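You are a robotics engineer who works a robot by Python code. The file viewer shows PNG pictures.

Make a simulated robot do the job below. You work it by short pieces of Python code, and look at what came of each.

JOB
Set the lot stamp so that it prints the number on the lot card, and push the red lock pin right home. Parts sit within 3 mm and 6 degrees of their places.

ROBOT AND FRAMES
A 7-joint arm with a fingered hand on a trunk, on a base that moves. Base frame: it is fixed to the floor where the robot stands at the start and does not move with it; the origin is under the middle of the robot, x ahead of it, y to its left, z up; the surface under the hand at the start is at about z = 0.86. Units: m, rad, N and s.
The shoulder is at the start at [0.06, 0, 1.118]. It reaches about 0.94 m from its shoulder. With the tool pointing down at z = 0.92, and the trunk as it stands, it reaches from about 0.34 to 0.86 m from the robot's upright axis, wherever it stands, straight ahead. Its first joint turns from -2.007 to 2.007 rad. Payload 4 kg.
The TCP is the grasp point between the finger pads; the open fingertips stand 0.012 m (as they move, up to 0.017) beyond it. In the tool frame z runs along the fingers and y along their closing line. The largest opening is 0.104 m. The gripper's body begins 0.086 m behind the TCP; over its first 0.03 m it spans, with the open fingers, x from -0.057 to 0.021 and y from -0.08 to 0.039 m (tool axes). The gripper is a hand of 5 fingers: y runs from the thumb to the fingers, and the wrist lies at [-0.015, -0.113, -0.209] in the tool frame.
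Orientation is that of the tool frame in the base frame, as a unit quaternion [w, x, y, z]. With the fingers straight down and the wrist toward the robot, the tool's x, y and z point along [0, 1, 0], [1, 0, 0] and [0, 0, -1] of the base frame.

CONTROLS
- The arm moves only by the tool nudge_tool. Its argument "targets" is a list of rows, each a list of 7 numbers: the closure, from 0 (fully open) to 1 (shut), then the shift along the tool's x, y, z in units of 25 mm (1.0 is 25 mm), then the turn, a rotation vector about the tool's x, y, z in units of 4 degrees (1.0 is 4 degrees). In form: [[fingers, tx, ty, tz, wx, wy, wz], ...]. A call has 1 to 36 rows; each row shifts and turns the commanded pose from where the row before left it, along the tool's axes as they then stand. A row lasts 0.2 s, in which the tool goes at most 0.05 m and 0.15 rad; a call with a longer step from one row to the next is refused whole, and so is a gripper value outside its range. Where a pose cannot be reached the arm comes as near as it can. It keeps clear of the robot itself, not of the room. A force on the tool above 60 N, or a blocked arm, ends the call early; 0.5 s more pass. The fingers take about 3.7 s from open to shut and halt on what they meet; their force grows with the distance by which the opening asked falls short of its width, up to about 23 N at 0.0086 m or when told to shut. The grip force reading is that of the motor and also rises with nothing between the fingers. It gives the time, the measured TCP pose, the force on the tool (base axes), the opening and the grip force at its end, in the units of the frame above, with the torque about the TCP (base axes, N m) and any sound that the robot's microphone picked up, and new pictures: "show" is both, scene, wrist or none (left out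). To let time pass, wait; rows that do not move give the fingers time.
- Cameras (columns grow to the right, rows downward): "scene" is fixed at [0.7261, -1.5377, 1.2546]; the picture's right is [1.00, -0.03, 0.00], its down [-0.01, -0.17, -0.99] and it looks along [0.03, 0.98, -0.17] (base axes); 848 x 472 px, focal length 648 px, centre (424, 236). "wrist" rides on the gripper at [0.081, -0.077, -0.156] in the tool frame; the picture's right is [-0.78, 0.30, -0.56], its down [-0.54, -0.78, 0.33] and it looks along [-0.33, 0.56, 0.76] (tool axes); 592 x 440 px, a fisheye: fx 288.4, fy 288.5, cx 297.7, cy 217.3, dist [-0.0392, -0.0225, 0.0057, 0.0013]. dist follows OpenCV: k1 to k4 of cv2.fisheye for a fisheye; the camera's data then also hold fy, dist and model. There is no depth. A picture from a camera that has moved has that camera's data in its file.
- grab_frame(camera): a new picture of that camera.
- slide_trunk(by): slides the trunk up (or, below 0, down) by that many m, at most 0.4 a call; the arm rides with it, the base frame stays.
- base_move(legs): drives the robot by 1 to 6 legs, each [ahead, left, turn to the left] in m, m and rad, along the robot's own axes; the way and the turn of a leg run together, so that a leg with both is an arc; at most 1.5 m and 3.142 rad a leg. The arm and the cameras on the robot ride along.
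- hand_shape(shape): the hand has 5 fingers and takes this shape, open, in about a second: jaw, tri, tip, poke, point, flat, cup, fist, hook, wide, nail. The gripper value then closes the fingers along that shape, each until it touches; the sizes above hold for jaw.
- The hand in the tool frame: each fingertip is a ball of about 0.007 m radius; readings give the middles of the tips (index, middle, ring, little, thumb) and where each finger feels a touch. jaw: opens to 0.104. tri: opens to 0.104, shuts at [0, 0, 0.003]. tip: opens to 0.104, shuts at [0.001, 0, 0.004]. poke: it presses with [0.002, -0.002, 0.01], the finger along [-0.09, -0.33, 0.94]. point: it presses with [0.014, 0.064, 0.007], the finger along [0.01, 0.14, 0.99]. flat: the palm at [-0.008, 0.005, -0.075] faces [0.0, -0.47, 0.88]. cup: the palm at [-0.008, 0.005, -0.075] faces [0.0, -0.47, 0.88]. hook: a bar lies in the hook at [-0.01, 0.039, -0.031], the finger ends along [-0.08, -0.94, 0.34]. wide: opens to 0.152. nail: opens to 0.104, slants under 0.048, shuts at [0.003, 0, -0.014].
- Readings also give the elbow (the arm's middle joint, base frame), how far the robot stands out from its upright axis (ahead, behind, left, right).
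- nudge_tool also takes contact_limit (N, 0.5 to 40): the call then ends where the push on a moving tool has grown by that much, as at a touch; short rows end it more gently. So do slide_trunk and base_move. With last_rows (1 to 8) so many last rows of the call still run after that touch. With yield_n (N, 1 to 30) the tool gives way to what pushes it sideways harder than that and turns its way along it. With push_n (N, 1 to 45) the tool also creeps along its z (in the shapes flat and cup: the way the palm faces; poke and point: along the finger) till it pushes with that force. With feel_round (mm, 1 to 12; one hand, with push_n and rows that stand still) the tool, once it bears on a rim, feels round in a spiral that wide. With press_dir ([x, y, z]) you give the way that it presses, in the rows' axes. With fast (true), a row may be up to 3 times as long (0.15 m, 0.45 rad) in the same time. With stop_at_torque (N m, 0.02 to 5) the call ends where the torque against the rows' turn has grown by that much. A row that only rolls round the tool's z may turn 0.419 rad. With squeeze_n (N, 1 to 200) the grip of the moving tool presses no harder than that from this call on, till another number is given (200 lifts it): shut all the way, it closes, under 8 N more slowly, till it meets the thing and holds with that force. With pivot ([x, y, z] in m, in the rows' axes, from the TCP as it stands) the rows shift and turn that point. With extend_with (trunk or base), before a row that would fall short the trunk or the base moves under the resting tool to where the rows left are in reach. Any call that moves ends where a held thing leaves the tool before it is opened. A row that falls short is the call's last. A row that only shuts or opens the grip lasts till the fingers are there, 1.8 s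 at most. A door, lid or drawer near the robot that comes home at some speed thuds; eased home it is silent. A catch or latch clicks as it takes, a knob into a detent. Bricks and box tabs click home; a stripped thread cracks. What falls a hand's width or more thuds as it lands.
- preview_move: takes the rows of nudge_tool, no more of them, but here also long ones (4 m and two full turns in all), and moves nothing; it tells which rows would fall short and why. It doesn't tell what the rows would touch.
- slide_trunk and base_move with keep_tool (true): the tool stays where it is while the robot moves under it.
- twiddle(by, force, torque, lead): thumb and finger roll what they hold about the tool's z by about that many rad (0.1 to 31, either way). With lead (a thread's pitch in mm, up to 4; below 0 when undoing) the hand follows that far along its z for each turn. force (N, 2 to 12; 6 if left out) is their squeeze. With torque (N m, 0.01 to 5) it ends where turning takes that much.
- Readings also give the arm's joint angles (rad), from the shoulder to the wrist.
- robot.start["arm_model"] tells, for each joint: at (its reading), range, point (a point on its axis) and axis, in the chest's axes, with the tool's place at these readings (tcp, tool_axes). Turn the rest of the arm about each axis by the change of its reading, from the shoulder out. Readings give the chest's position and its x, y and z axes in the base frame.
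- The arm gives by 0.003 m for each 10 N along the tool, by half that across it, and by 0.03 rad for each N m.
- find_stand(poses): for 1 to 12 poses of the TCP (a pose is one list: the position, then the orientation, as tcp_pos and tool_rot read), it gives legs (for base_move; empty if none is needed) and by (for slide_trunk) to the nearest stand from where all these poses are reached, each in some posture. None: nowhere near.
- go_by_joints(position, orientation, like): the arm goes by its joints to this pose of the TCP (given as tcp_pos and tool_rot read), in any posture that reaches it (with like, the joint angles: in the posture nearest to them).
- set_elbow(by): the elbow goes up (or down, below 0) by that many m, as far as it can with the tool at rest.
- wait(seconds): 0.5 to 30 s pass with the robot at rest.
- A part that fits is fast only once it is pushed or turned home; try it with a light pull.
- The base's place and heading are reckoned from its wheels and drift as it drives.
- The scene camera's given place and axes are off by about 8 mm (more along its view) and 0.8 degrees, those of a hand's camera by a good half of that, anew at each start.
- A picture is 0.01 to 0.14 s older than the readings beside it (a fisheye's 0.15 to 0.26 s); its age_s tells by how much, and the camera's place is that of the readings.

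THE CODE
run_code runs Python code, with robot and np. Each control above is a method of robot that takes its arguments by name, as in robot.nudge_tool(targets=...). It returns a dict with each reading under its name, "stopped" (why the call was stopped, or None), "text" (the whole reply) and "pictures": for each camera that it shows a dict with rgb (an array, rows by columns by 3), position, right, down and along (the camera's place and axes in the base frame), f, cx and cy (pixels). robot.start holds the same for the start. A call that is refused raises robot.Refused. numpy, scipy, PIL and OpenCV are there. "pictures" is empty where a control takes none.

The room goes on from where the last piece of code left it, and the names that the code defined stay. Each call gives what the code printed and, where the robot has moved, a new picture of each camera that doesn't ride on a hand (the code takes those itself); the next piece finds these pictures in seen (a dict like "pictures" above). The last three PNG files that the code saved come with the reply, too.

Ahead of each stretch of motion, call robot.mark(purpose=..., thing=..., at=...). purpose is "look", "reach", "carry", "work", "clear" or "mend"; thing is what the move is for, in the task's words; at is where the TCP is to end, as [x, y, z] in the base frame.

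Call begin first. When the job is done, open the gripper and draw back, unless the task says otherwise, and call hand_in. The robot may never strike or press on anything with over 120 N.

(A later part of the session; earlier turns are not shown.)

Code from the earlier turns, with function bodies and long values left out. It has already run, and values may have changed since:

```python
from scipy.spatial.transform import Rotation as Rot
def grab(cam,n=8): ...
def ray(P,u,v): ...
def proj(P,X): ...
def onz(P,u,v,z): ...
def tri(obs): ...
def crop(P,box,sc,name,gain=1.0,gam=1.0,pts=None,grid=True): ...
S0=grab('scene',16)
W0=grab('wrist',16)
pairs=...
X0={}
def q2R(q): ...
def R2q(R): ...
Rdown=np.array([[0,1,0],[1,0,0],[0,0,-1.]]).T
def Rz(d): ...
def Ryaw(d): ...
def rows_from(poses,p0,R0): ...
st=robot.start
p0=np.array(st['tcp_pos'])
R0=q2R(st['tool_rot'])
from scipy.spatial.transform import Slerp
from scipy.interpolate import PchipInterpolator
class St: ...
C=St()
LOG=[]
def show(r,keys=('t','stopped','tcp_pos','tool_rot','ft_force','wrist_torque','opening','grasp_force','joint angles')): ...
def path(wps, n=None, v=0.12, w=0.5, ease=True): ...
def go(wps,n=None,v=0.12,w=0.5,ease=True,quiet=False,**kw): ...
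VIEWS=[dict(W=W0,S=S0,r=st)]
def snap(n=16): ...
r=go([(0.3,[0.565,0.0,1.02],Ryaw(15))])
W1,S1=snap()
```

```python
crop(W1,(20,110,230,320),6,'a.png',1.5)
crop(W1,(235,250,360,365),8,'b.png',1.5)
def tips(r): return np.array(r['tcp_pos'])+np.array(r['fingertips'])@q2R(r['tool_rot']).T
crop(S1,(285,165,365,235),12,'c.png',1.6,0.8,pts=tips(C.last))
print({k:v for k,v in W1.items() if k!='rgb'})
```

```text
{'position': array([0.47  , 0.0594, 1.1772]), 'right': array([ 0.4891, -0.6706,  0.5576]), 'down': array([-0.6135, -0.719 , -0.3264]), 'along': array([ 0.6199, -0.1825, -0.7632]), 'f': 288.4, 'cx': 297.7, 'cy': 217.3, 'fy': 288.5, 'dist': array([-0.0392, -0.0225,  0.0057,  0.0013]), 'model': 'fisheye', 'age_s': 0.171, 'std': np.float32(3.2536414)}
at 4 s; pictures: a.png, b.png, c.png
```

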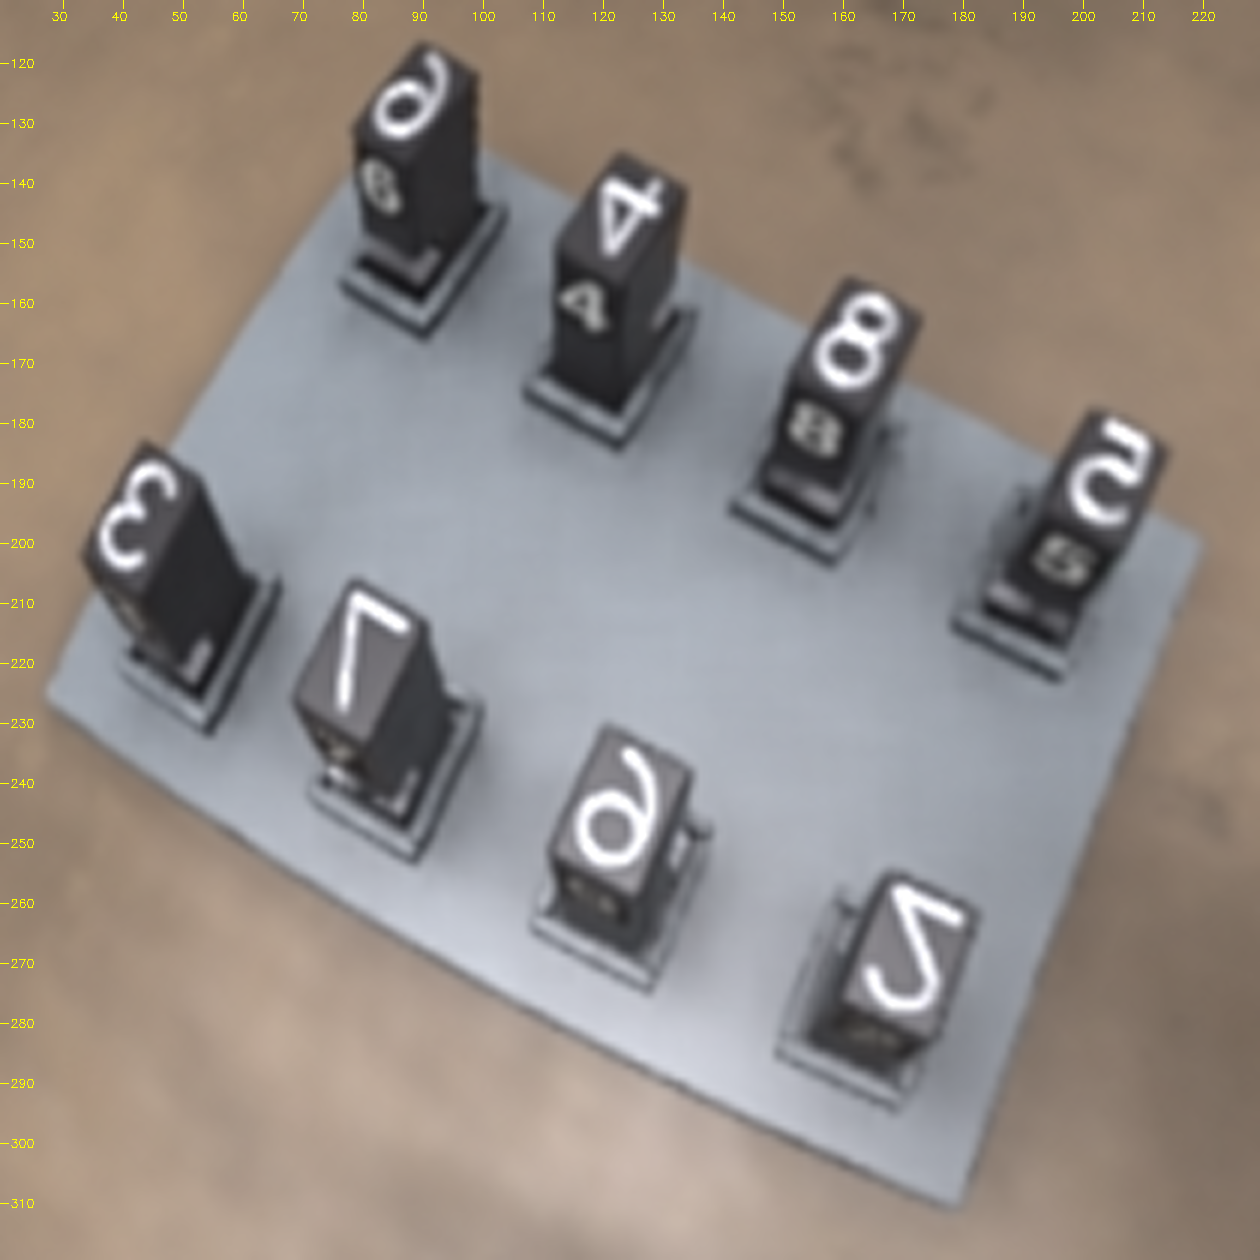

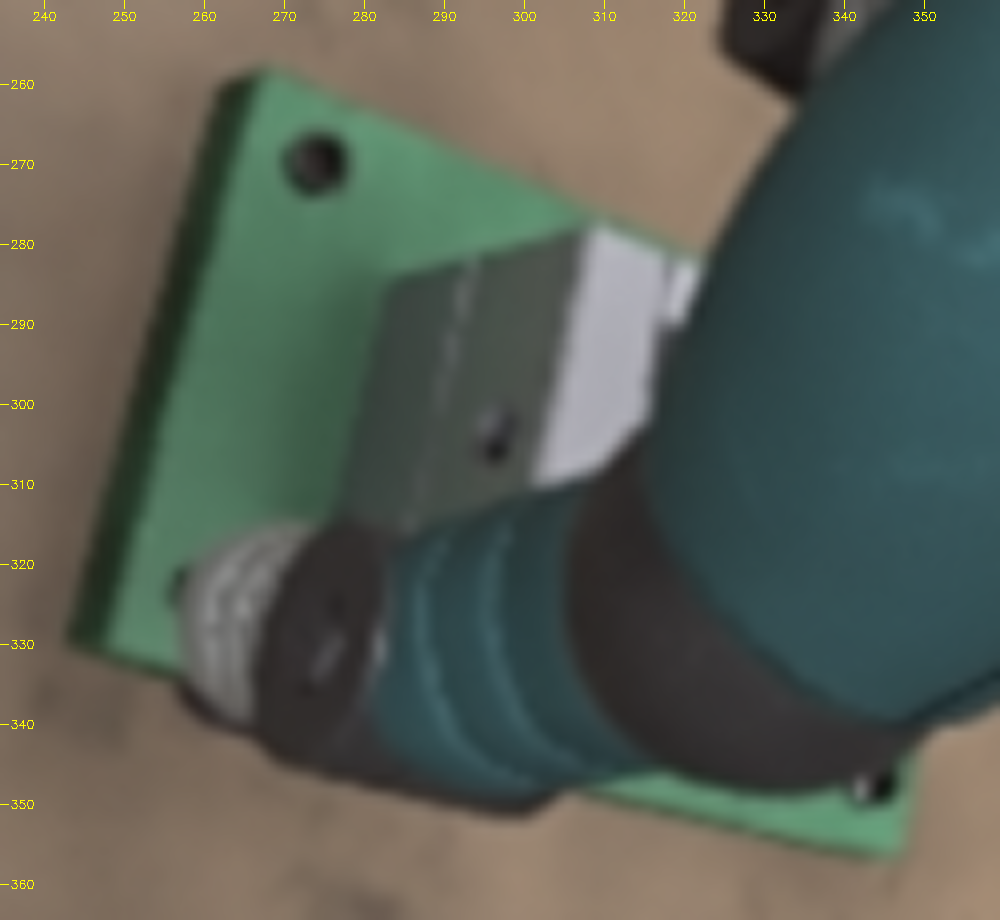

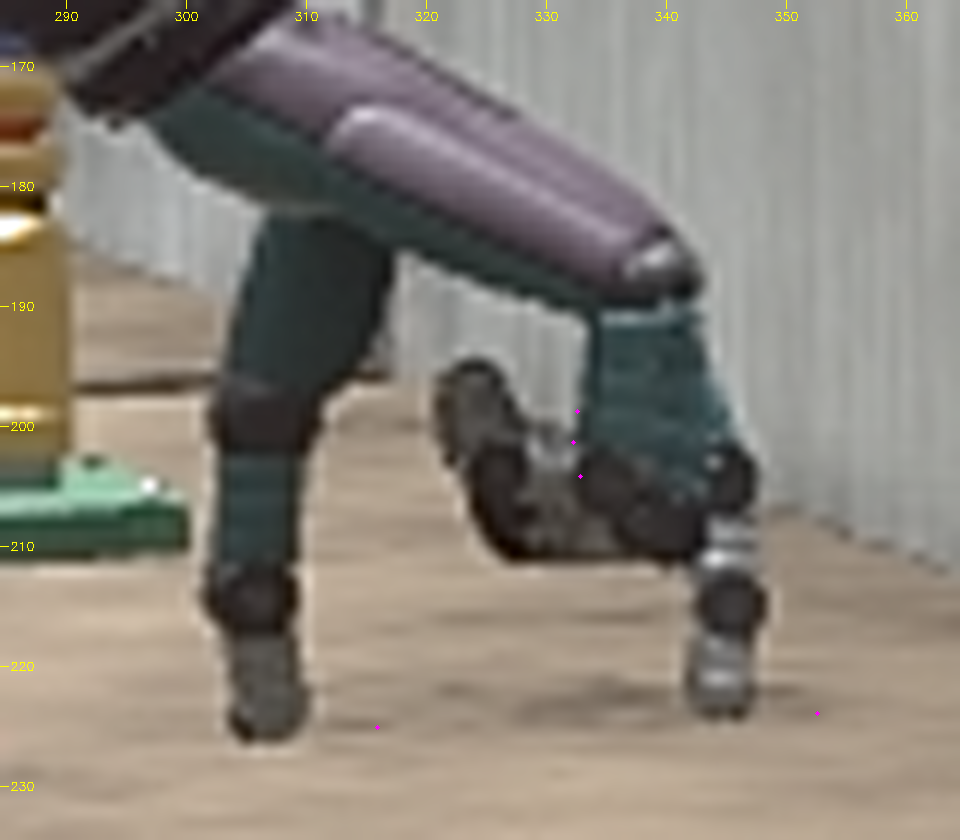

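```python
from scipy.optimize import least_squares
def camR(P):
    M=np.stack([P['right'],P['down'],P['along']],1);U,_,Vt=np.linalg.svd(M);return U@Vt
def corr(P,d):
    Q=dict(P);M=P.get('M0')
    if M is None: M=camR(P);P['M0']=M
    M2=M@Rot.from_rotvec(d[3:6]).as_matrix();Q['position']=P['position']+M@d[:3]
    Q['right'],Q['down'],Q['along']=M2.T;Q['M0']=M2;return Q
PAR={};PRI={}
def addp(k,v,s): PAR[k]=np.array(v,float);PRI[k]=(np.array(v,float),np.ones(len(v))*s)
addp('w',[0]*6,np.array([.003]*3+[.006]*3));addp('s',[0]*6,np.array([.006,.006,.012]+[.012]*3))
addp('rack',[.545,.14,np.radians(22)],.1);addp('hold',[.62,-.097,np.radians(22)],.1)
addp('rp',[.07,.1,.004],.1);addp('pitch',[.084,.048],.1);addp('ty',[.011,.008,.06],.1);addp('zt',[.865],.1)
addp('hb',[.021,.047,.07],.1);addp('gp',[.043,.075,.014],.1);addp('sc',[.032,.063,.018],.1)
RP={'3':(-1,1.5),'7':(-1,.5),'9':(-1,-.5),'2':(-1,-1.5),'6':(1,1.5),'4':(1,.5),'8':(1,-.5),'5':(1,-1.5)}
CN={'FL':(-1,1),'FR':(-1,-1),'BL':(1,1),'BR':(1,-1)}
def fr(q,k,u,v,z):
    x,y,a=q[k][:3];c,s=np.cos(a),np.sin(a);return np.array([x+c*u-s*v,y+s*u+c*v,z+q['zt'][0]])
def mp(q,n):
    if not isinstance(n,str): return n(q) if callable(n) else n
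    k,c=n.split('.');a,b=CN.get(c,(0,0))
    if k in RP: return fr(q,'rack',RP[k][0]*q['pitch'][0]/2+a*q['ty'][0],RP[k][1]*q['pitch'][1]+b*q['ty'][1],q['ty'][2])
    if k=='rp': return fr(q,'rack',a*q[k][0],b*q[k][1],q[k][2])
    if k in('hb','gp','sc'): return fr(q,'hold',a*q[k][0],b*q[k][1],q[k][2])
    if k=='hb0': return fr(q,'hold',a*q['hb'][0],b*q['hb'][1],q['gp'][2])
    if k=='gp0': return fr(q,'hold',a*q['gp'][0],b*q['gp'][1],0)
def cam(q,key):
    t,i=key
    P=corr(VIEWS[i][t],q['w' if t=='W' else 's'])
    if t=='W' and ('n%d'%i) in q: P=corr(P,q['n%d'%i])
    return P
OBS={('W',1):[('rp.FL',27.3,224.7),('rp.FR',179.5,310.5),('rp.BR',219.7,199.5),('2.BL',167.7,254.5),('2.BR',182.7,261.5),('2.FR',175.3,282),('2.FL',159.7,275.3),
('9.BL',120.7,229.7),('9.BR',134.7,237.7),('9.FR',125,258.5),('9.FL',110.7,250.7),('7.BL',78.5,205.3),('7.BR',90.5,212.5),('7.FR',80.3,233),('7.FL',68,225.3),
('3.BL',43.7,182.7),('3.BR',53.3,189),('3.FL',33,201.7),('5.BL',202,177),('5.BR',214.3,184.5),('5.FR',206.5,200.5),('8.BL',161,155.3),('8.BR',173,162.5),('4.BL',123,134.5),('4.BR',134,141),('4.FR',123.3,156),('4.FL',112,149.5),
('6.BL',89.7,116),('6.BR',99.3,121.7),('6.FL',78,130.5),('hb.BL',308.5,277.3),('hb.FL',301,310.5),('gp.BL',267,257.5),('gp.FL',247.3,330.7),('gp.FR',347.3,356),('hb0.BL',283,284.3),('sc.BL',274,270),('sc.FR',343.3,347),('gp0.FL',242.5,330.3),('gp0.BL',262,260.3)],
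('W',0):[('gp.BL',218.3,198.3),('gp.FL',213,252.7),('gp.FR',297,265.5),('hb.FL',244.5,231.5),('hb.BL',246.5,203.3),('hb.BR',300,216.5),('hb.FR',301,241.7),('hb0.FL',231.7,240.3),('hb0.BL',233,216),('sc.BL',225,206),('sc.FL',221.5,245.7),('sc.FR',292,257.8),
('rp.FL',45.2,219.3),('rp.FR',162.8,247),('rp.BR',177.3,165),('2.c',151.7,213.7),('9.c',118,205.7),('7.c',86.7,197.7),('3.c',57.5,190.7),('5.c',164.3,158.3),('8.c',133.5,150.5),('4.c',105,143.5),('6.c',77.5,136.8)],
('S',0):[('hb.FL',331.5,266.3),('hb.BL',349.5,264.2),('hb.BR',362.5,272.8),('hb.FR',343.8,275.2),('hb0.FR',343.8,297.2),('hb0.BR',362.3,295),('sc.FL',325,286),('sc.FR',341,299.3),('sc.BR',370.3,295.5),('gp.FL',319.3,287.5),('gp.FR',338,302.7),('gp.BR',377.3,297.7),('gp0.FR',338,309.2),('gp0.BR',377.3,304),('rp.FL',290.3,267.3),('rp.FR',308.5,283.5),
('2.c',316,258.6),('9.c',311,255.3),('7.c',306.3,251.8),('3.c',301.8,248.5),('5.c',349,255.5),('8.c',343.3,252),('4.c',338,249),('6.c',333,245.8),(tips(VIEWS[1]['r'])[0],344.5,221.5),(tips(VIEWS[1]['r'])[4],306.8,223.2)]}
def solve(resf,keys,loss='soft_l1',verbose=True):
    sizes=[len(PAR[k]) for k in keys];ix=np.cumsum([0]+sizes)
    def un(x):
        q=dict(PAR)
        for i,k in enumerate(keys): q[k]=x[ix[i]:ix[i+1]]
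        return q
    def f(x):
        q=un(x);r=resf(q)
        if loss: r=np.sign(r)*np.sqrt(2*(np.sqrt(1+r*r)-1))
        return np.concatenate([r]+[(q[k]-PRI[k][0])/PRI[k][1] for k in keys])
    x0=np.concatenate([PAR[k] for k in keys]);s=least_squares(f,x0,x_scale=1e-3,max_nfev=40)
    PAR.update({k:v.copy() for k,v in un(s.x).items()});sd=np.sqrt(np.diag(np.linalg.inv(s.jac.T@s.jac)))
    if verbose:
        for i,k in enumerate(keys): print(k,np.round(PAR[k]*1e3,2),'+-',np.round(sd[ix[i]:ix[i+1]]*1e3,2))
        print('rms',np.sqrt(np.mean(resf(PAR)**2)))
def respts(q,sig=0.4):
    out=[]
    for key,L in OBS.items():
        P=cam(q,key);out.append((proj(P,np.array([mp(q,l[0]) for l in L]))-np.array([l[1:3] for l in L])).ravel()/sig)
    return np.concatenate(out)
for i in (0,1): addp('n%d'%i,[0]*6,np.array([.0003]*3+[.001]*3))
solve(respts,list(PAR))
crop(cam(PAR,('W',1)),(245,180,365,350),6,'a.png',1.5,pts=tips(VIEWS[1]['r']))
crop(cam(PAR,('W',0)),(235,160,365,380),5,'b.png',1.5,pts=tips(VIEWS[0]['r']))
print(mp(PAR,'5.c'))
```

```text
w [-0.76  6.57 10.48 -3.39 -2.    3.86] +- [1.94 1.63 1.26 2.74 2.55 3.03]
s [ 2.    0.01 19.66 -3.76  9.95  7.98] +- [4.73 4.15 8.15 2.83 3.14 4.17]
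rack [544.37 136.46 378.39] +- [0.97 2.15 3.54]
hold [ 617.76 -102.67  380.73] +- [1.01 2.52 3.95]
rp [69.14 99.07  5.51] +- [0.4  0.53 1.13]
pitch [84.73 47.89] +- [0.46 0.25]
ty [10.22  7.29 58.4 ] +- [0.1 0.1 1. ]
zt [861.7] +- [1.31]
hb [20.93 46.2  66.38] +- [0.23 0.33 0.74]
gp [44.47 74.4  14.31] +- [0.27 0.4  0.65]
sc [32.88 62.62 16.74] +- [0.29 0.41 0.7 ]
n0 [ 0.13  0.15 -0.13 -0.74  0.32 -0.2 ] +- [0.29 0.29 0.29 0.89 0.89 0.88]
n1 [-0.14 -0.09  0.23  0.65 -0.37  0.31] +- [0.28 0.29 0.29 0.9  0.89 0.87]
rms 1.2323817453203554
[0.6103 0.0854 0.9201]
at 4 s; pictures: a.png, b.png
```

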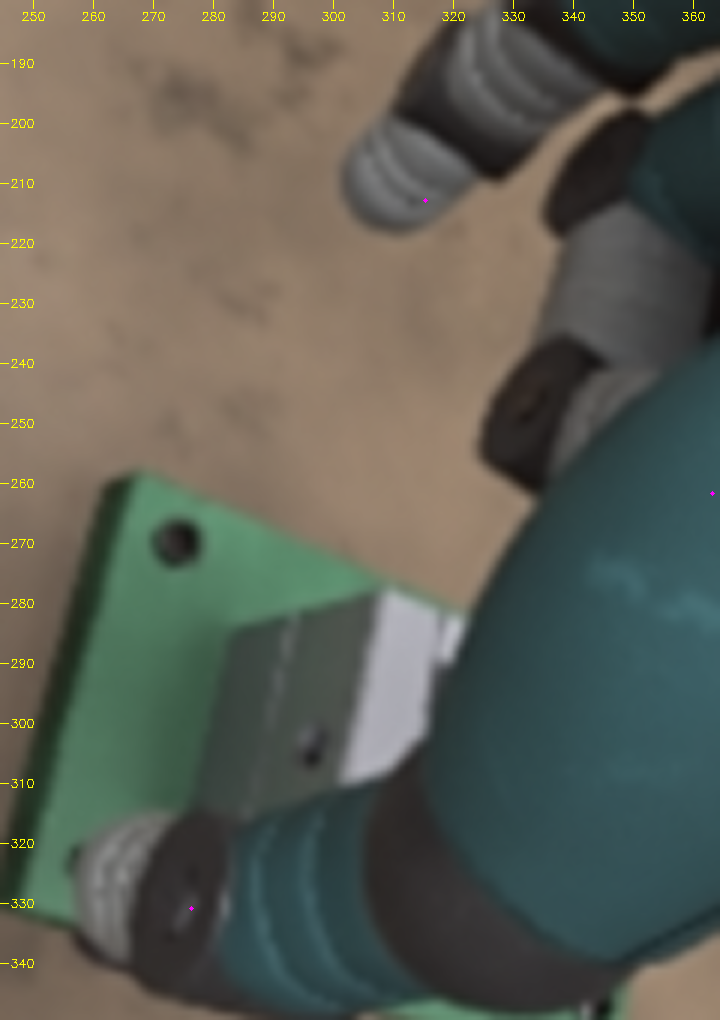

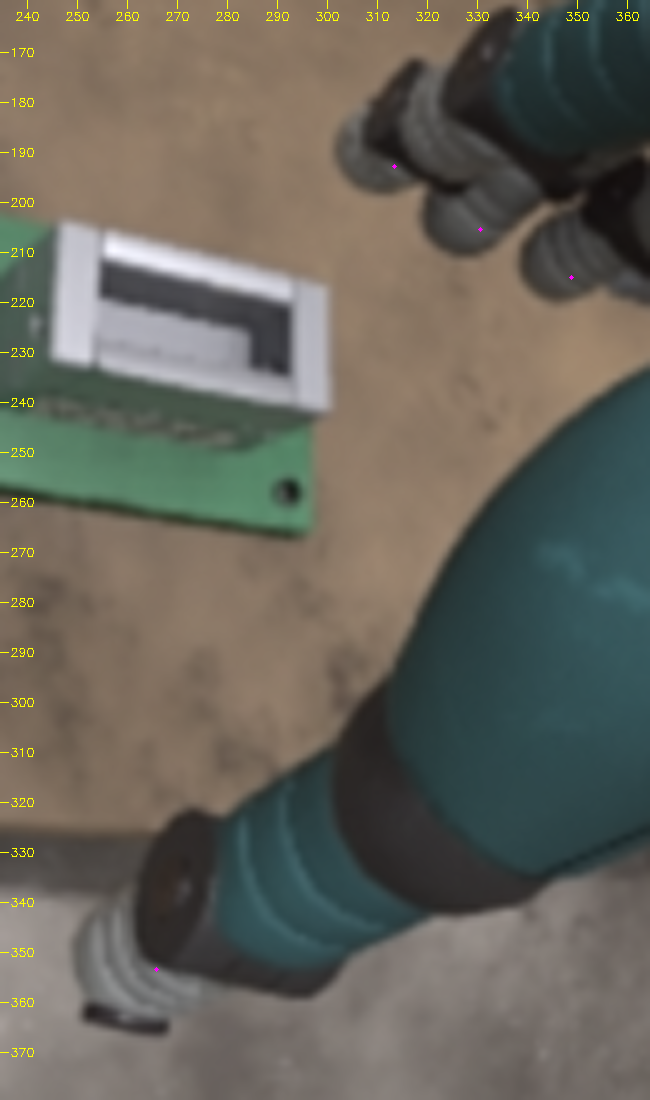

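```python
t0=tips(VIEWS[0]['r']);t1=tips(VIEWS[1]['r'])
TOBS={0:[(t0[0],310.5,189.7),(t0[1],327.3,202.3),(t0[2],346.7,211.5),(t0[4],260,351.5)],1:[(t1[0],310.3,209.5),(t1[4],268.5,327.5)]}
def restips(q,sig=0.9):
    out=[]
    for i,L in TOBS.items():
        P=corr(VIEWS[i]['W'],q['w']);out.append((proj(P,np.array([l[0] for l in L]))-np.array([l[1:3] for l in L])).ravel()/sig)
    return np.concatenate(out)
for i in (0,1): addp('n%d'%i,[0]*6,np.array([.0006]*3+[.002]*3))
solve(lambda q:np.concatenate([respts(q),restips(q)]),list(PAR))
print(restips(PAR));print(mp(PAR,'5.c'))
for key,L in OBS.items():
    P=cam(PAR,key);print(key,[(l[0] if isinstance(l[0],str) else 'tip',np.round(proj(P,mp(PAR,l[0]))-l[1:3],1).tolist()) for l in L])
```

```text
w [ 2.4   8.88 11.46 -3.43 -2.62  3.69] +- [0.56 0.68 0.86 3.   2.58 2.75]
s [ 2.63  0.07 12.92 -4.23 10.15  8.59] +- [4.57 4.14 8.09 2.77 3.01 3.74]
rack [544.72 132.8  378.42] +- [0.76 0.99 3.27]
hold [ 618.15 -106.61  380.6 ] +- [0.82 0.93 3.62]
rp [69.24 99.18  5.53] +- [0.39 0.5  1.12]
pitch [84.83 47.95] +- [0.43 0.24]
ty [10.24  7.29 58.49] +- [0.1 0.1 1. ]
zt [861.39] +- [1.26]
hb [20.97 46.29 66.5 ] +- [0.23 0.33 0.75]
gp [44.52 74.51 14.31] +- [0.26 0.39 0.65]
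sc [32.94 62.68 16.75] +- [0.29 0.4  0.7 ]
n0 [ 0.29 -0.04 -0.18 -0.28  0.72  0.28] +- [0.54 0.53 0.54 1.56 1.6  1.54]
n1 [-0.36  0.13  0.26  0.65 -0.84  0.52] +- [0.52 0.51 0.48 1.59 1.62 1.55]
rms 1.2184939411924316
[-0.9941  0.2008 -0.3002  0.5118 -1.3605  0.8934  0.2708 -0.518   0.6734 -0.106   2.1851 -0.1788]
[0.6107 0.0816 0.9199]
('W', 1) [('rp.FL', [0.1, 0.7]), ('rp.FR', [-0.4, -0.0]), ('rp.BR', [0.1, 0.2]), ('2.BL', [0.0, -0.5]), ('2.BR', [-0.2, -0.5]), ('2.FR', [-0.5, 0.3]), ('2.FL', [-0.1, 0.0]), ('9.BL', [-0.1, 0.2]), ('9.BR', [-0.1, -0.4]), ('9.FR', [0.6, -0.0]), ('9.FL', [0.6, 0.1]), ('7.BL', [-0.1, 0.1]), ('7.BR', [0.0, 0.3]), ('7.FR', [0.3, 0.1]), ('7.FL', [0.3, 0.2]), ('3.BL', [-0.3, -0.2]), ('3.BR', [-0.1, 0.2]), ('3.FL', [0.1, -0.4]), ('5.BL', [-0.2, 0.3]), ('5.BR', [0.1, -0.5]), ('5.FR', [0.4, 0.2]), ('8.BL', [-0.1, -0.0]), ('8.BR', [0.2, -0.6]), ('4.BL', [-0.2, 0.1]), ('4.BR', [-0.0, -0.3]), ('4.FR', [0.3, 0.0]), ('4.FL', [0.1, 0.2]), ('6.BL', [-0.2, 0.2]), ('6.BR', [-0.2, -0.2]), ('6.FL', [0.3, -0.2]), ('hb.BL', [-0.1, 0.1]), ('hb.FL', [-0.7, 5.5]), ('gp.BL', [0.1, 0.1]), ('gp.FL', [0.3, -0.3]), ('gp.FR', [-0.2, 0.3]), ('hb0.BL', [-0.4, 0.1]), ('sc.BL', [0.3, -0.1]), ('sc.FR', [0.3, -0.1]), ('gp0.FL', [0.0, -0.1]), ('gp0.BL', [-0.4, -0.3])]
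('W', 0) [('gp.BL', [0.0, 0.0]), ('gp.FL', [0.2, -0.3]), ('gp.FR', [0.2, -0.0]), ('hb.FL', [0.5, -0.7]), ('hb.BL', [0.1, 0.1]), ('hb.BR', [-0.1, 0.1]), ('hb.FR', [-0.6, 0.0]), ('hb0.FL', [-0.2, 0.3]), ('hb0.BL', [0.3, -0.4]), ('sc.BL', [-0.0, -0.0]), ('sc.FL', [0.1, 0.2]), ('sc.FR', [0.0, -0.0]), ('rp.FL', [-0.1, -0.4]), ('rp.FR', [0.1, 0.4]), ('rp.BR', [0.2, 0.2]), ('2.c', [-0.0, -0.1]), ('9.c', [0.1, 0.1]), ('7.c', [-0.4, 0.2]), ('3.c', [-0.2, -0.3]), ('5.c', [-0.2, 0.1]), ('8.c', [0.2, 0.1]), ('4.c', [-0.4, -0.2]), ('6.c', [0.1, 0.1])]
('S', 0) [('hb.FL', [-0.1, -0.2]), ('hb.BL', [-0.5, 0.1]), ('hb.BR', [-0.3, -0.2]), ('hb.FR', [-0.1, -0.6]), ('hb0.FR', [0.6, 0.8]), ('hb0.BR', [0.4, 0.8]), ('sc.FL', [0.1, 0.2]), ('sc.FR', [0.3, 0.1]), ('sc.BR', [0.1, 0.3]), ('gp.FL', [-0.4, -0.9]), ('gp.FR', [-0.3, -0.2]), ('gp.BR', [-0.0, -0.1]), ('gp0.FR', [-0.1, -0.1]), ('gp0.BR', [0.1, -0.0]), ('rp.FL', [0.1, -0.4]), ('rp.FR', [0.4, -0.3]), ('2.c', [0.0, 0.1]), ('9.c', [0.1, -0.1]), ('7.c', [0.1, -0.0]), ('3.c', [0.1, 0.1]), ('5.c', [-0.0, 0.1]), ('8.c', [-0.0, 0.2]), ('4.c', [-0.1, -0.0]), ('6.c', [-0.3, 0.1]), ('tip', [-0.4, 0.2]), ('tip', [0.3, -0.0])]
at 4 s; pictures: none, as the robot has not moved
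```

```python
OBS[('W',1)]=[l for l in OBS[('W',1)] if l[0]!='hb.FL']
robot.mark(purpose='reach',thing='figure 5',at=[0.611,0.082,0.914])
r=go([(0.5,[0.604,0.07,0.975],Ryaw(21)),(0.6,[0.6107,0.0816,0.945],Ryaw(21.7))]);print(r['fingertips'])
W2,S2=snap();addp('n2',[0]*6,np.array([.0006]*3+[.002]*3))
allp=lambda:[mp(PAR,k+'.'+c) for k in list(RP)+['rp','hb','gp','sc'] for c in CN]
crop(cam(PAR,('W',2)),(0,0,592,440),2,'a.png',1.4,pts=allp())
crop(cam(PAR,('W',2)),(220,200,350,340),8,'b.png',1.6,pts=allp()+list(tips(r)))
```

```text
{'t': 6.3, 'stopped': None, 'tcp_pos': [0.6111, 0.081, 0.9463], 'tool_rot': [-0.001, 0.562, 0.827, -0.002], 'ft_force': [0.7, -0.1, 0.6], 'wrist_torque': [-0.03, -0.01, 0.01], 'opening': 0.0387, 'grasp_force': 0.1, 'joint angles': [0.049, 0.618, 0.138, 1.742, 0.606, 0.209, -0.897]}
err mm [ 0.4 -0.6  1.3] deg [-0.1254  0.2235 -0.0973]
[[0.0001, 0.0274, 0.0039], [-0.009, -0.0043, -0.0463], [-0.0253, -0.008, -0.055], [-0.0355, -0.0087, -0.0621], [-0.0006, -0.029, 0.0033]]
view 2
at 6 s; pictures: scene, a.png, b.png
```

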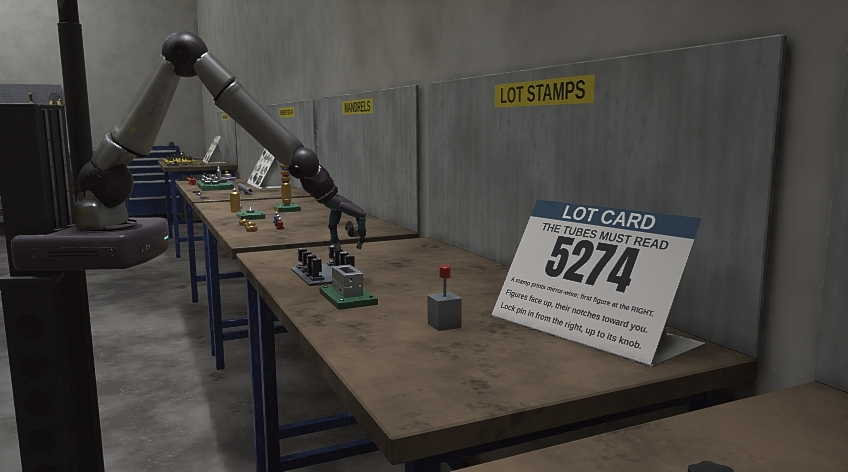

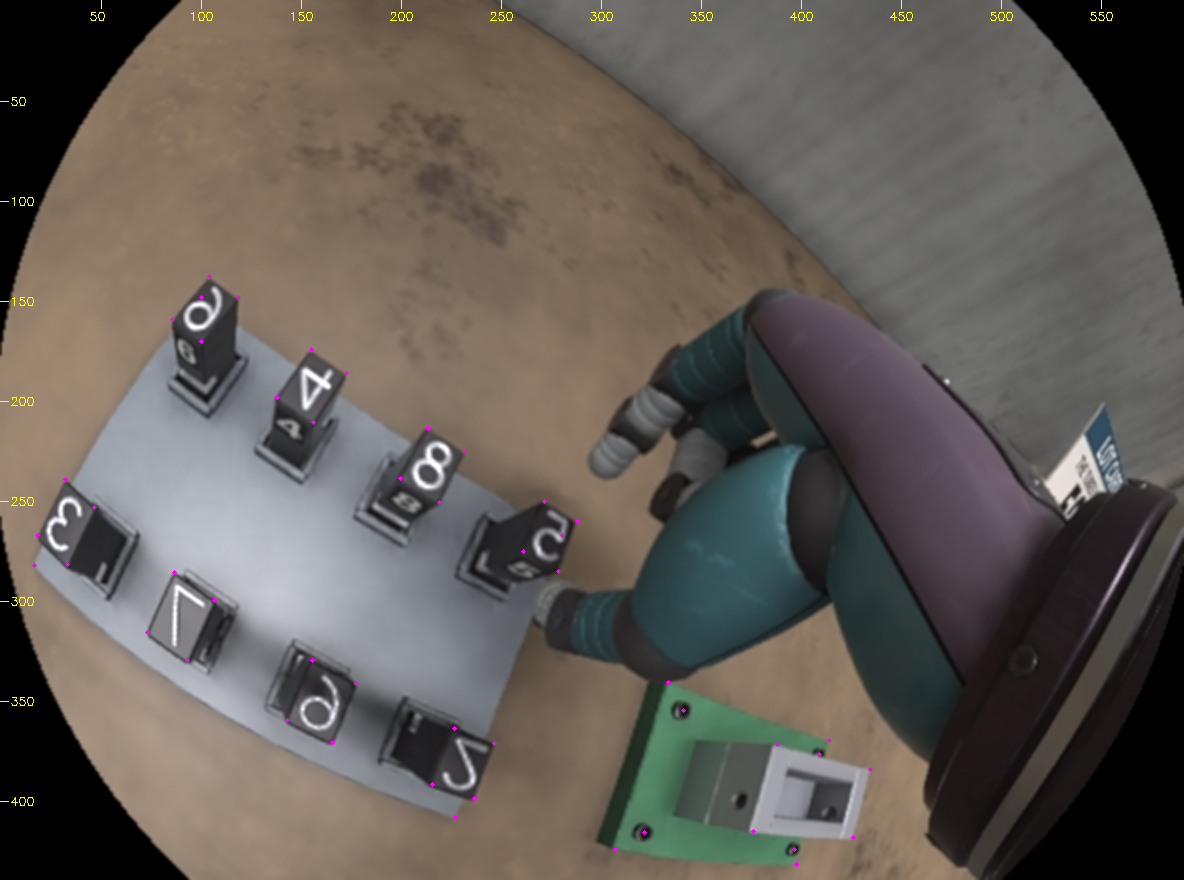

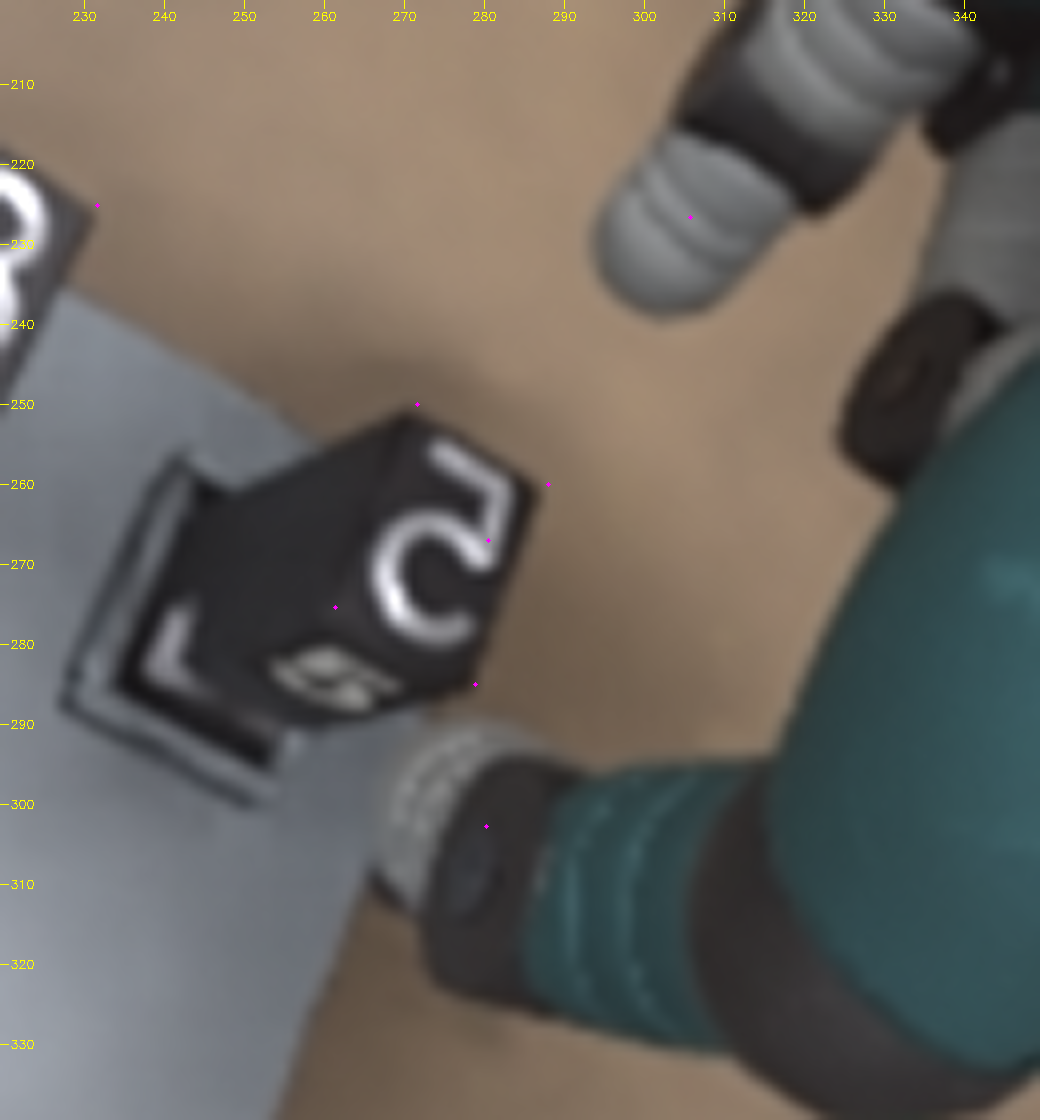

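```python
crop(W2,(292,335,445,440),8,'a.png',1.6)
crop(W2,(360,362,442,425),15,'b.png',1.6)
crop(W2,(60,270,260,415),6,'c.png',1.5)
```

```text
at 6 s; pictures: a.png, b.png, c.png
```

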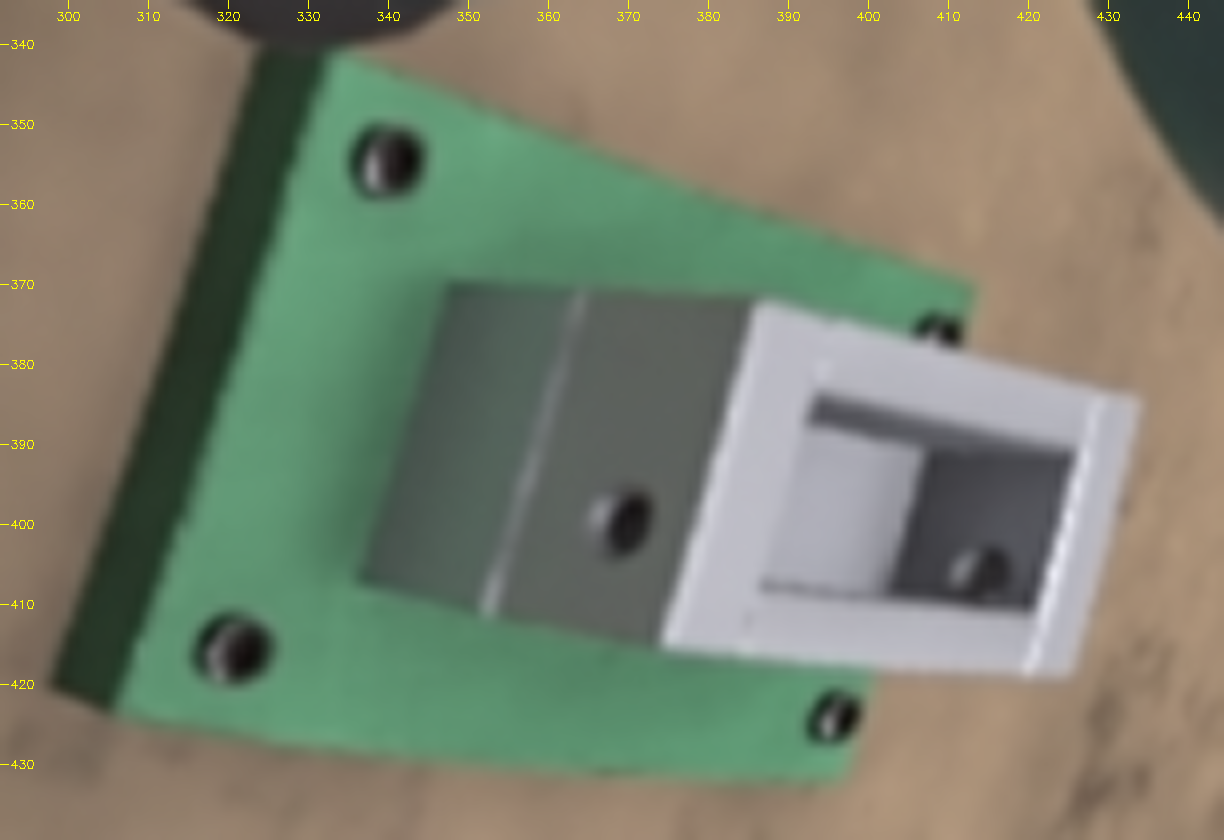

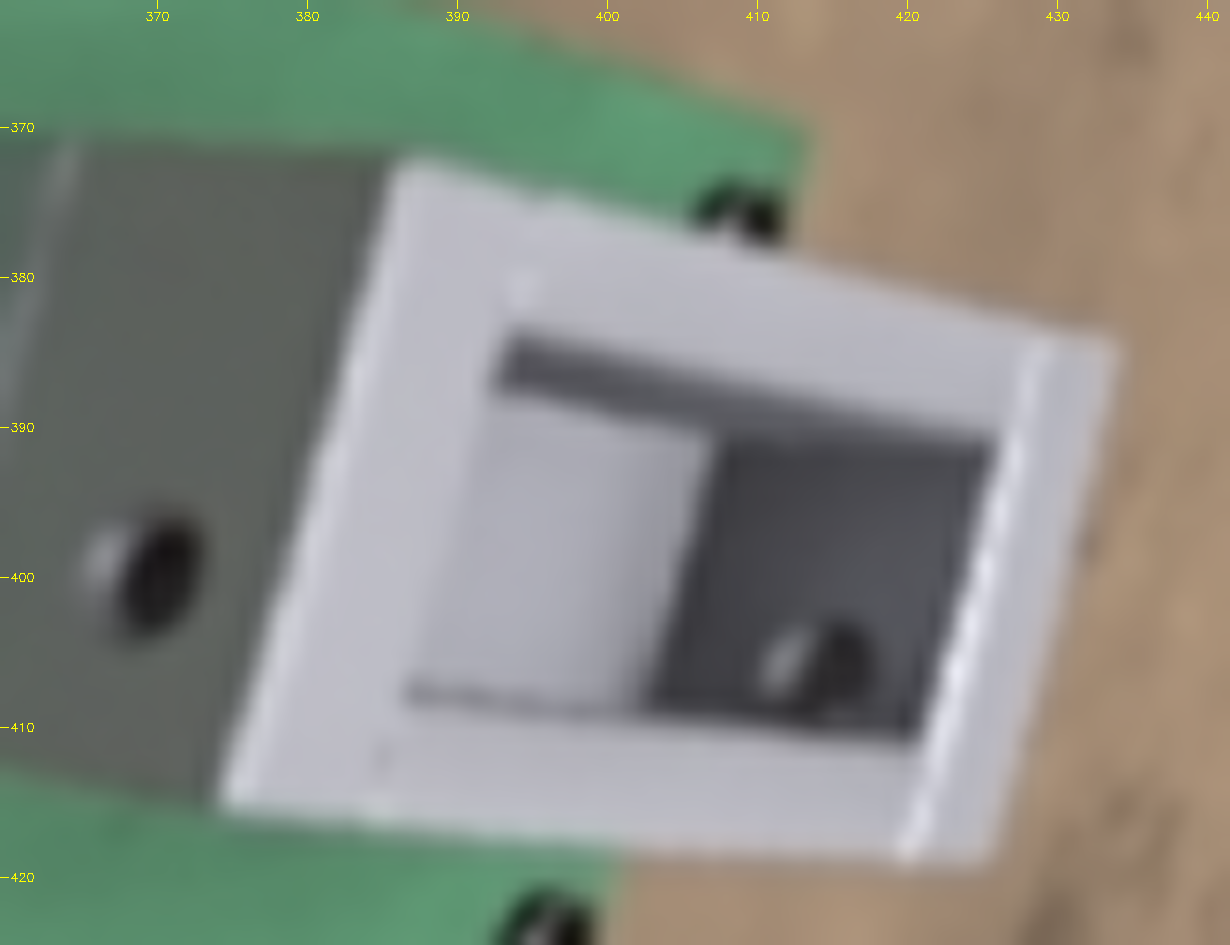

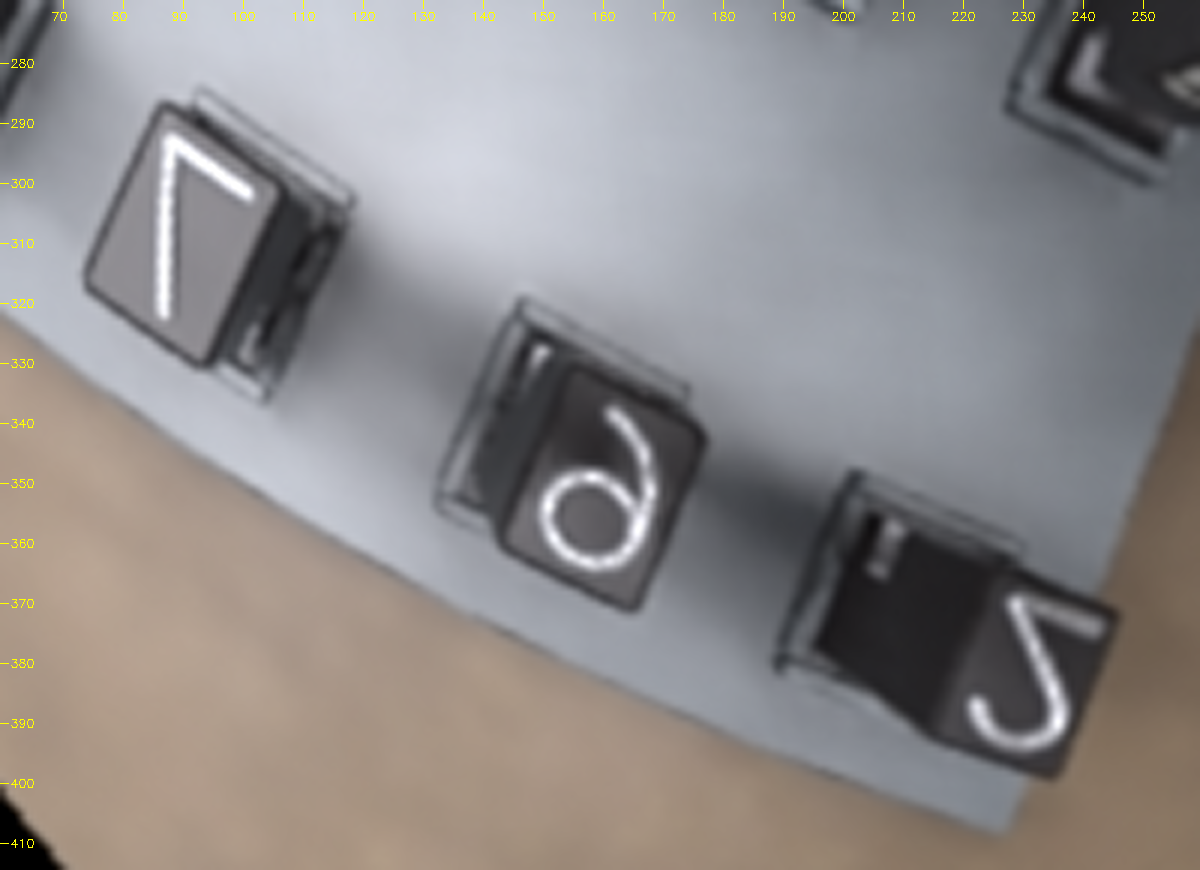

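```python
addp('sl',[.011,.031,.038,.063],.1);addp('ho',[-.007,.05],.1)
def slp(c,top): return lambda q: fr(q,'hold',CN[c][0]*q['sl'][0],CN[c][1]*q['sl'][1],q['sl'][3 if top else 2])
def hop(w): return lambda q: fr(q,'hold',q['ho'][0],{'L':q['hb'][1],'R':-q['hb'][1],'Ri':-q['sl'][1],'Li':q['sl'][1]}[w],q['ho'][1])
OBS[('W',2)]=[('gp.BL',332.7,340.3),('gp.BR',413.7,369.7),('gp.FR',397,432.3),('gp.FL',305.7,424),('gp0.FL',297.5,420.5),('sc.BL',339.8,354.7),('sc.FL',320.6,415.7),('sc.FR',395.7,424),
('hb.BL',385.7,371.8),('hb.BR',434.3,384),('hb.FR',425.5,419.3),('hb.FL',374,415.5),('hb0.BL',347.3,369.7),('hb0.FL',336,407.3),
(slp('BR',0),407.3,390.5),(slp('FR',0),402.3,409.3),(slp('BR',1),426.3,391),(slp('FR',1),420.8,411.3),(hop('L'),368.9,399.7),(hop('Ri'),414,406.3),
('7.BL',86.5,285.5),('7.FL',72.7,316.3),('7.FR',93.3,331.5),('9.FR',165.7,372),('9.BR',177.7,342),('9.FL',142,360.5),('2.BR',246.3,371.7),('2.FR',235.7,399.5),('2.FL',214.7,392),('rp.FR',227.3,408.7),('5.BL',270.7,250.7),('5.BR',287.2,260.7),('5.FR',278.3,285.3)]
OBS[('W',0)]+=[(slp('BR',0),284.5,225.7),(slp('BR',1),292.7,220.7)];OBS[('W',1)]+=[(hop('L'),296,304)];OBS[('S',0)]+=[(hop('R'),350,279.5)]
t2=tips(VIEWS[2]['r'])
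solve(lambda q:np.concatenate([respts(q),restips(q)]),list(PAR))
print(restips(PAR));print(mp(PAR,'5.c'))
key=('W',2);P=cam(PAR,key);print([(l[0] if isinstance(l[0],str) else 'x',np.round(proj(P,mp(PAR,l[0]))-l[1:3],1).tolist()) for l in OBS[key]])
def totool(r,X): return (np.array(X)-np.array(r['tcp_pos']))@q2R(r['tool_rot'])
P=corr(W2,PAR['w']);r=VIEWS[2]['r']
for uv in[(302.7,230.2),(277.7,301)]: print(totool(r,onz(P,*uv,r['tcp_pos'][2]-0.0036)))
crop(cam(PAR,('S',2)),(305,205,385,285),12,'c.png',1.6,0.8,pts=list(t2)+allp())
```

```text
w [ 2.49  8.59 11.34 -4.74 -3.01  3.17] +- [0.49 0.56 0.76 2.39 2.09 2.47]
s [ 3.77  3.31 11.16 -2.38  9.41  9.89] +- [4.33 3.58 7.41 2.43 2.81 3.66]
rack [544.25 132.67 378.81] +- [0.63 0.68 2.91]
hold [ 617.95 -106.82  379.78] +- [0.74 0.79 3.07]
rp [69.19 99.18  6.39] +- [0.32 0.42 0.89]
pitch [84.66 47.85] +- [0.35 0.19]
ty [10.28  7.4  59.19] +- [0.08 0.07 0.76]
zt [861.01] +- [1.07]
hb [21.27 46.47 66.07] +- [0.16 0.28 0.59]
gp [44.62 74.75 14.26] +- [0.21 0.33 0.51]
sc [32.95 62.92 16.4 ] +- [0.22 0.32 0.55]
n0 [ 0.21 -0.01 -0.17 -0.39  0.67  0.51] +- [0.53 0.52 0.53 1.46 1.5  1.4 ]
n1 [-0.42  0.24  0.35  0.96 -1.47  0.02] +- [0.46 0.45 0.4  1.45 1.49 1.35]
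n2 [ 0.22 -0.21 -0.11 -0.23  0.77  0.16] +- [0.48 0.48 0.46 1.54 1.55 1.4 ]
sl [12.   33.87 39.14 64.82] +- [0.25 0.69 0.79 0.78]
ho [-7.02 54.03] +- [0.27 0.64]
rms 0.7432600249735888
[-0.9958  0.2487 -0.3134  0.5498 -1.3859  0.9298  0.1911 -0.5603  0.6555 -0.0561  2.1065 -0.1871]
[0.6101 0.0816 0.9202]
[('gp.BL', [0.3, 0.2]), ('gp.BR', [0.1, 0.3]), ('gp.FR', [0.1, -0.4]), ('gp.FL', [0.4, 0.1]), ('gp0.FL', [-0.1, 0.2]), ('sc.BL', [0.1, 0.2]), ('sc.FL', [0.1, 0.1]), ('sc.FR', [0.1, 0.0]), ('hb.BL', [1.1, 0.0]), ('hb.BR', [-0.4, 0.3]), ('hb.FR', [-0.4, -0.5]), ('hb.FL', [0.5, 0.0]), ('hb0.BL', [-0.5, -0.3]), ('hb0.FL', [-0.8, 0.1]), ('x', [0.1, -0.1]), ('x', [-0.0, 0.1]), ('x', [-0.2, -0.0]), ('x', [0.1, -0.3]), ('x', [-0.1, -0.0]), ('x', [0.0, 0.0]), ('7.BL', [-0.2, 1.1]), ('7.FL', [0.2, 0.2]), ('7.FR', [-0.1, -0.6]), ('9.FR', [-0.5, -0.5]), ('9.BR', [-0.5, -0.1]), ('9.FL', [0.4, -0.3]), ('2.BR', [-0.0, 0.2]), ('2.FR', [0.3, -0.1]), ('2.FL', [0.2, 0.2]), ('rp.FR', [-0.3, -0.3]), ('5.BL', [0.0, -0.2]), ('5.BR', [0.3, -0.1]), ('5.FR', [-0.1, 0.6])]
[0.0016 0.0233 0.0035]
[ 0.0012 -0.0285  0.0037]
at 6 s; pictures: c.png
```

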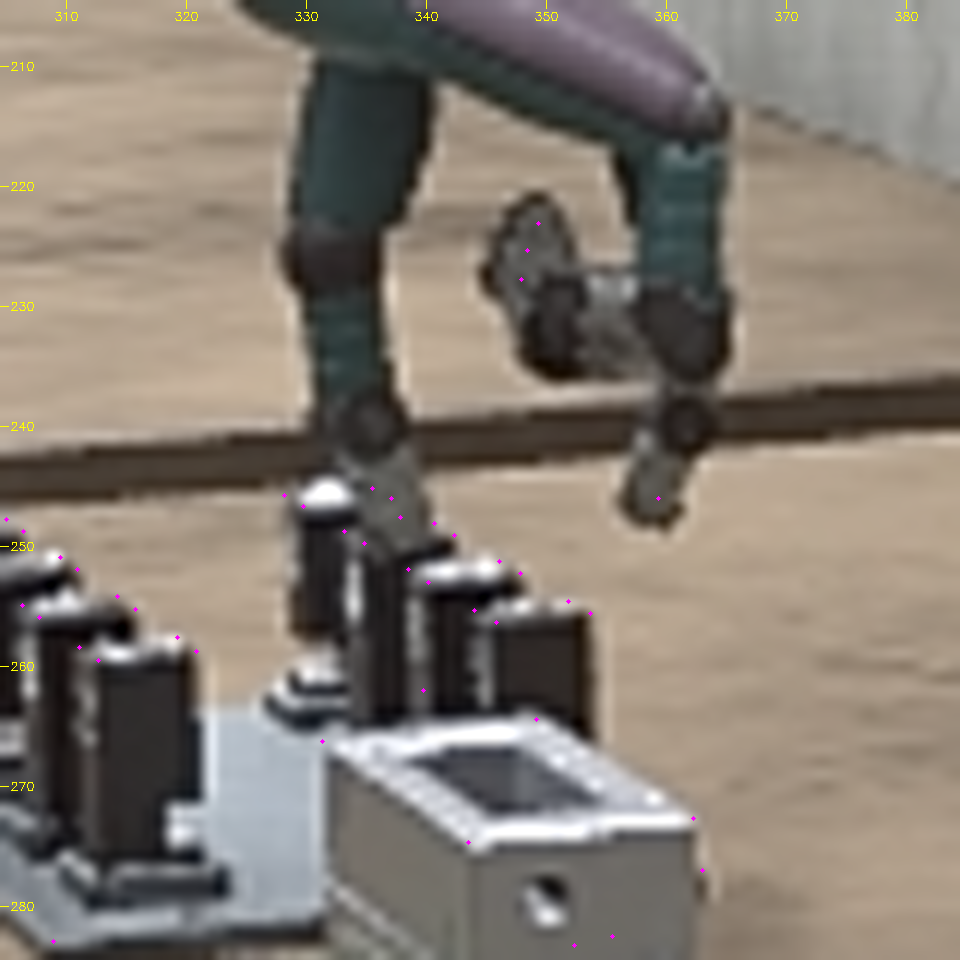

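```python
def UV(k='hold'):
    a=PAR[k][2];return np.array([np.cos(a),np.sin(a),0]),np.array([-np.sin(a),np.cos(a),0])
U,V=UV();Z=np.array([0,0,1.])
r=go([(0.62,[0.6102,0.0818,0.9135],Ryaw(21.75))],v=0.06);print(r['fingertips'])
W3,S3=snap();addp('n3',[0]*6,np.array([.0006]*3+[.002]*3))
crop(cam(PAR,('W',3)),(230,200,360,340),8,'b.png',1.8,pts=allp()+list(tips(r)))
crop(cam(PAR,('S',3)),(305,215,385,295),12,'c.png',1.6,0.8,pts=list(tips(r)))
```

```text
{'t': 7.8, 'stopped': None, 'tcp_pos': [0.6088, 0.0795, 0.9145], 'tool_rot': [0.0, 0.562, 0.827, -0.002], 'ft_force': [-0.4, -0.7, 0.0], 'wrist_torque': [-0.02, -0.02, -0.04], 'opening': 0.0396, 'grasp_force': 0.0, 'joint angles': [0.113, 0.695, 0.223, 1.749, 0.611, 0.124, -0.948]}
err mm [-1.4 -2.3  1. ] deg [-0.1897  0.1286 -0.1473]
[[0.0001, 0.0274, 0.0039], [-0.009, -0.0043, -0.0463], [-0.0253, -0.008, -0.055], [-0.0355, -0.0087, -0.0621], [-0.0005, -0.0278, 0.003]]
view 3
at 8 s; pictures: scene, b.png, c.png
```

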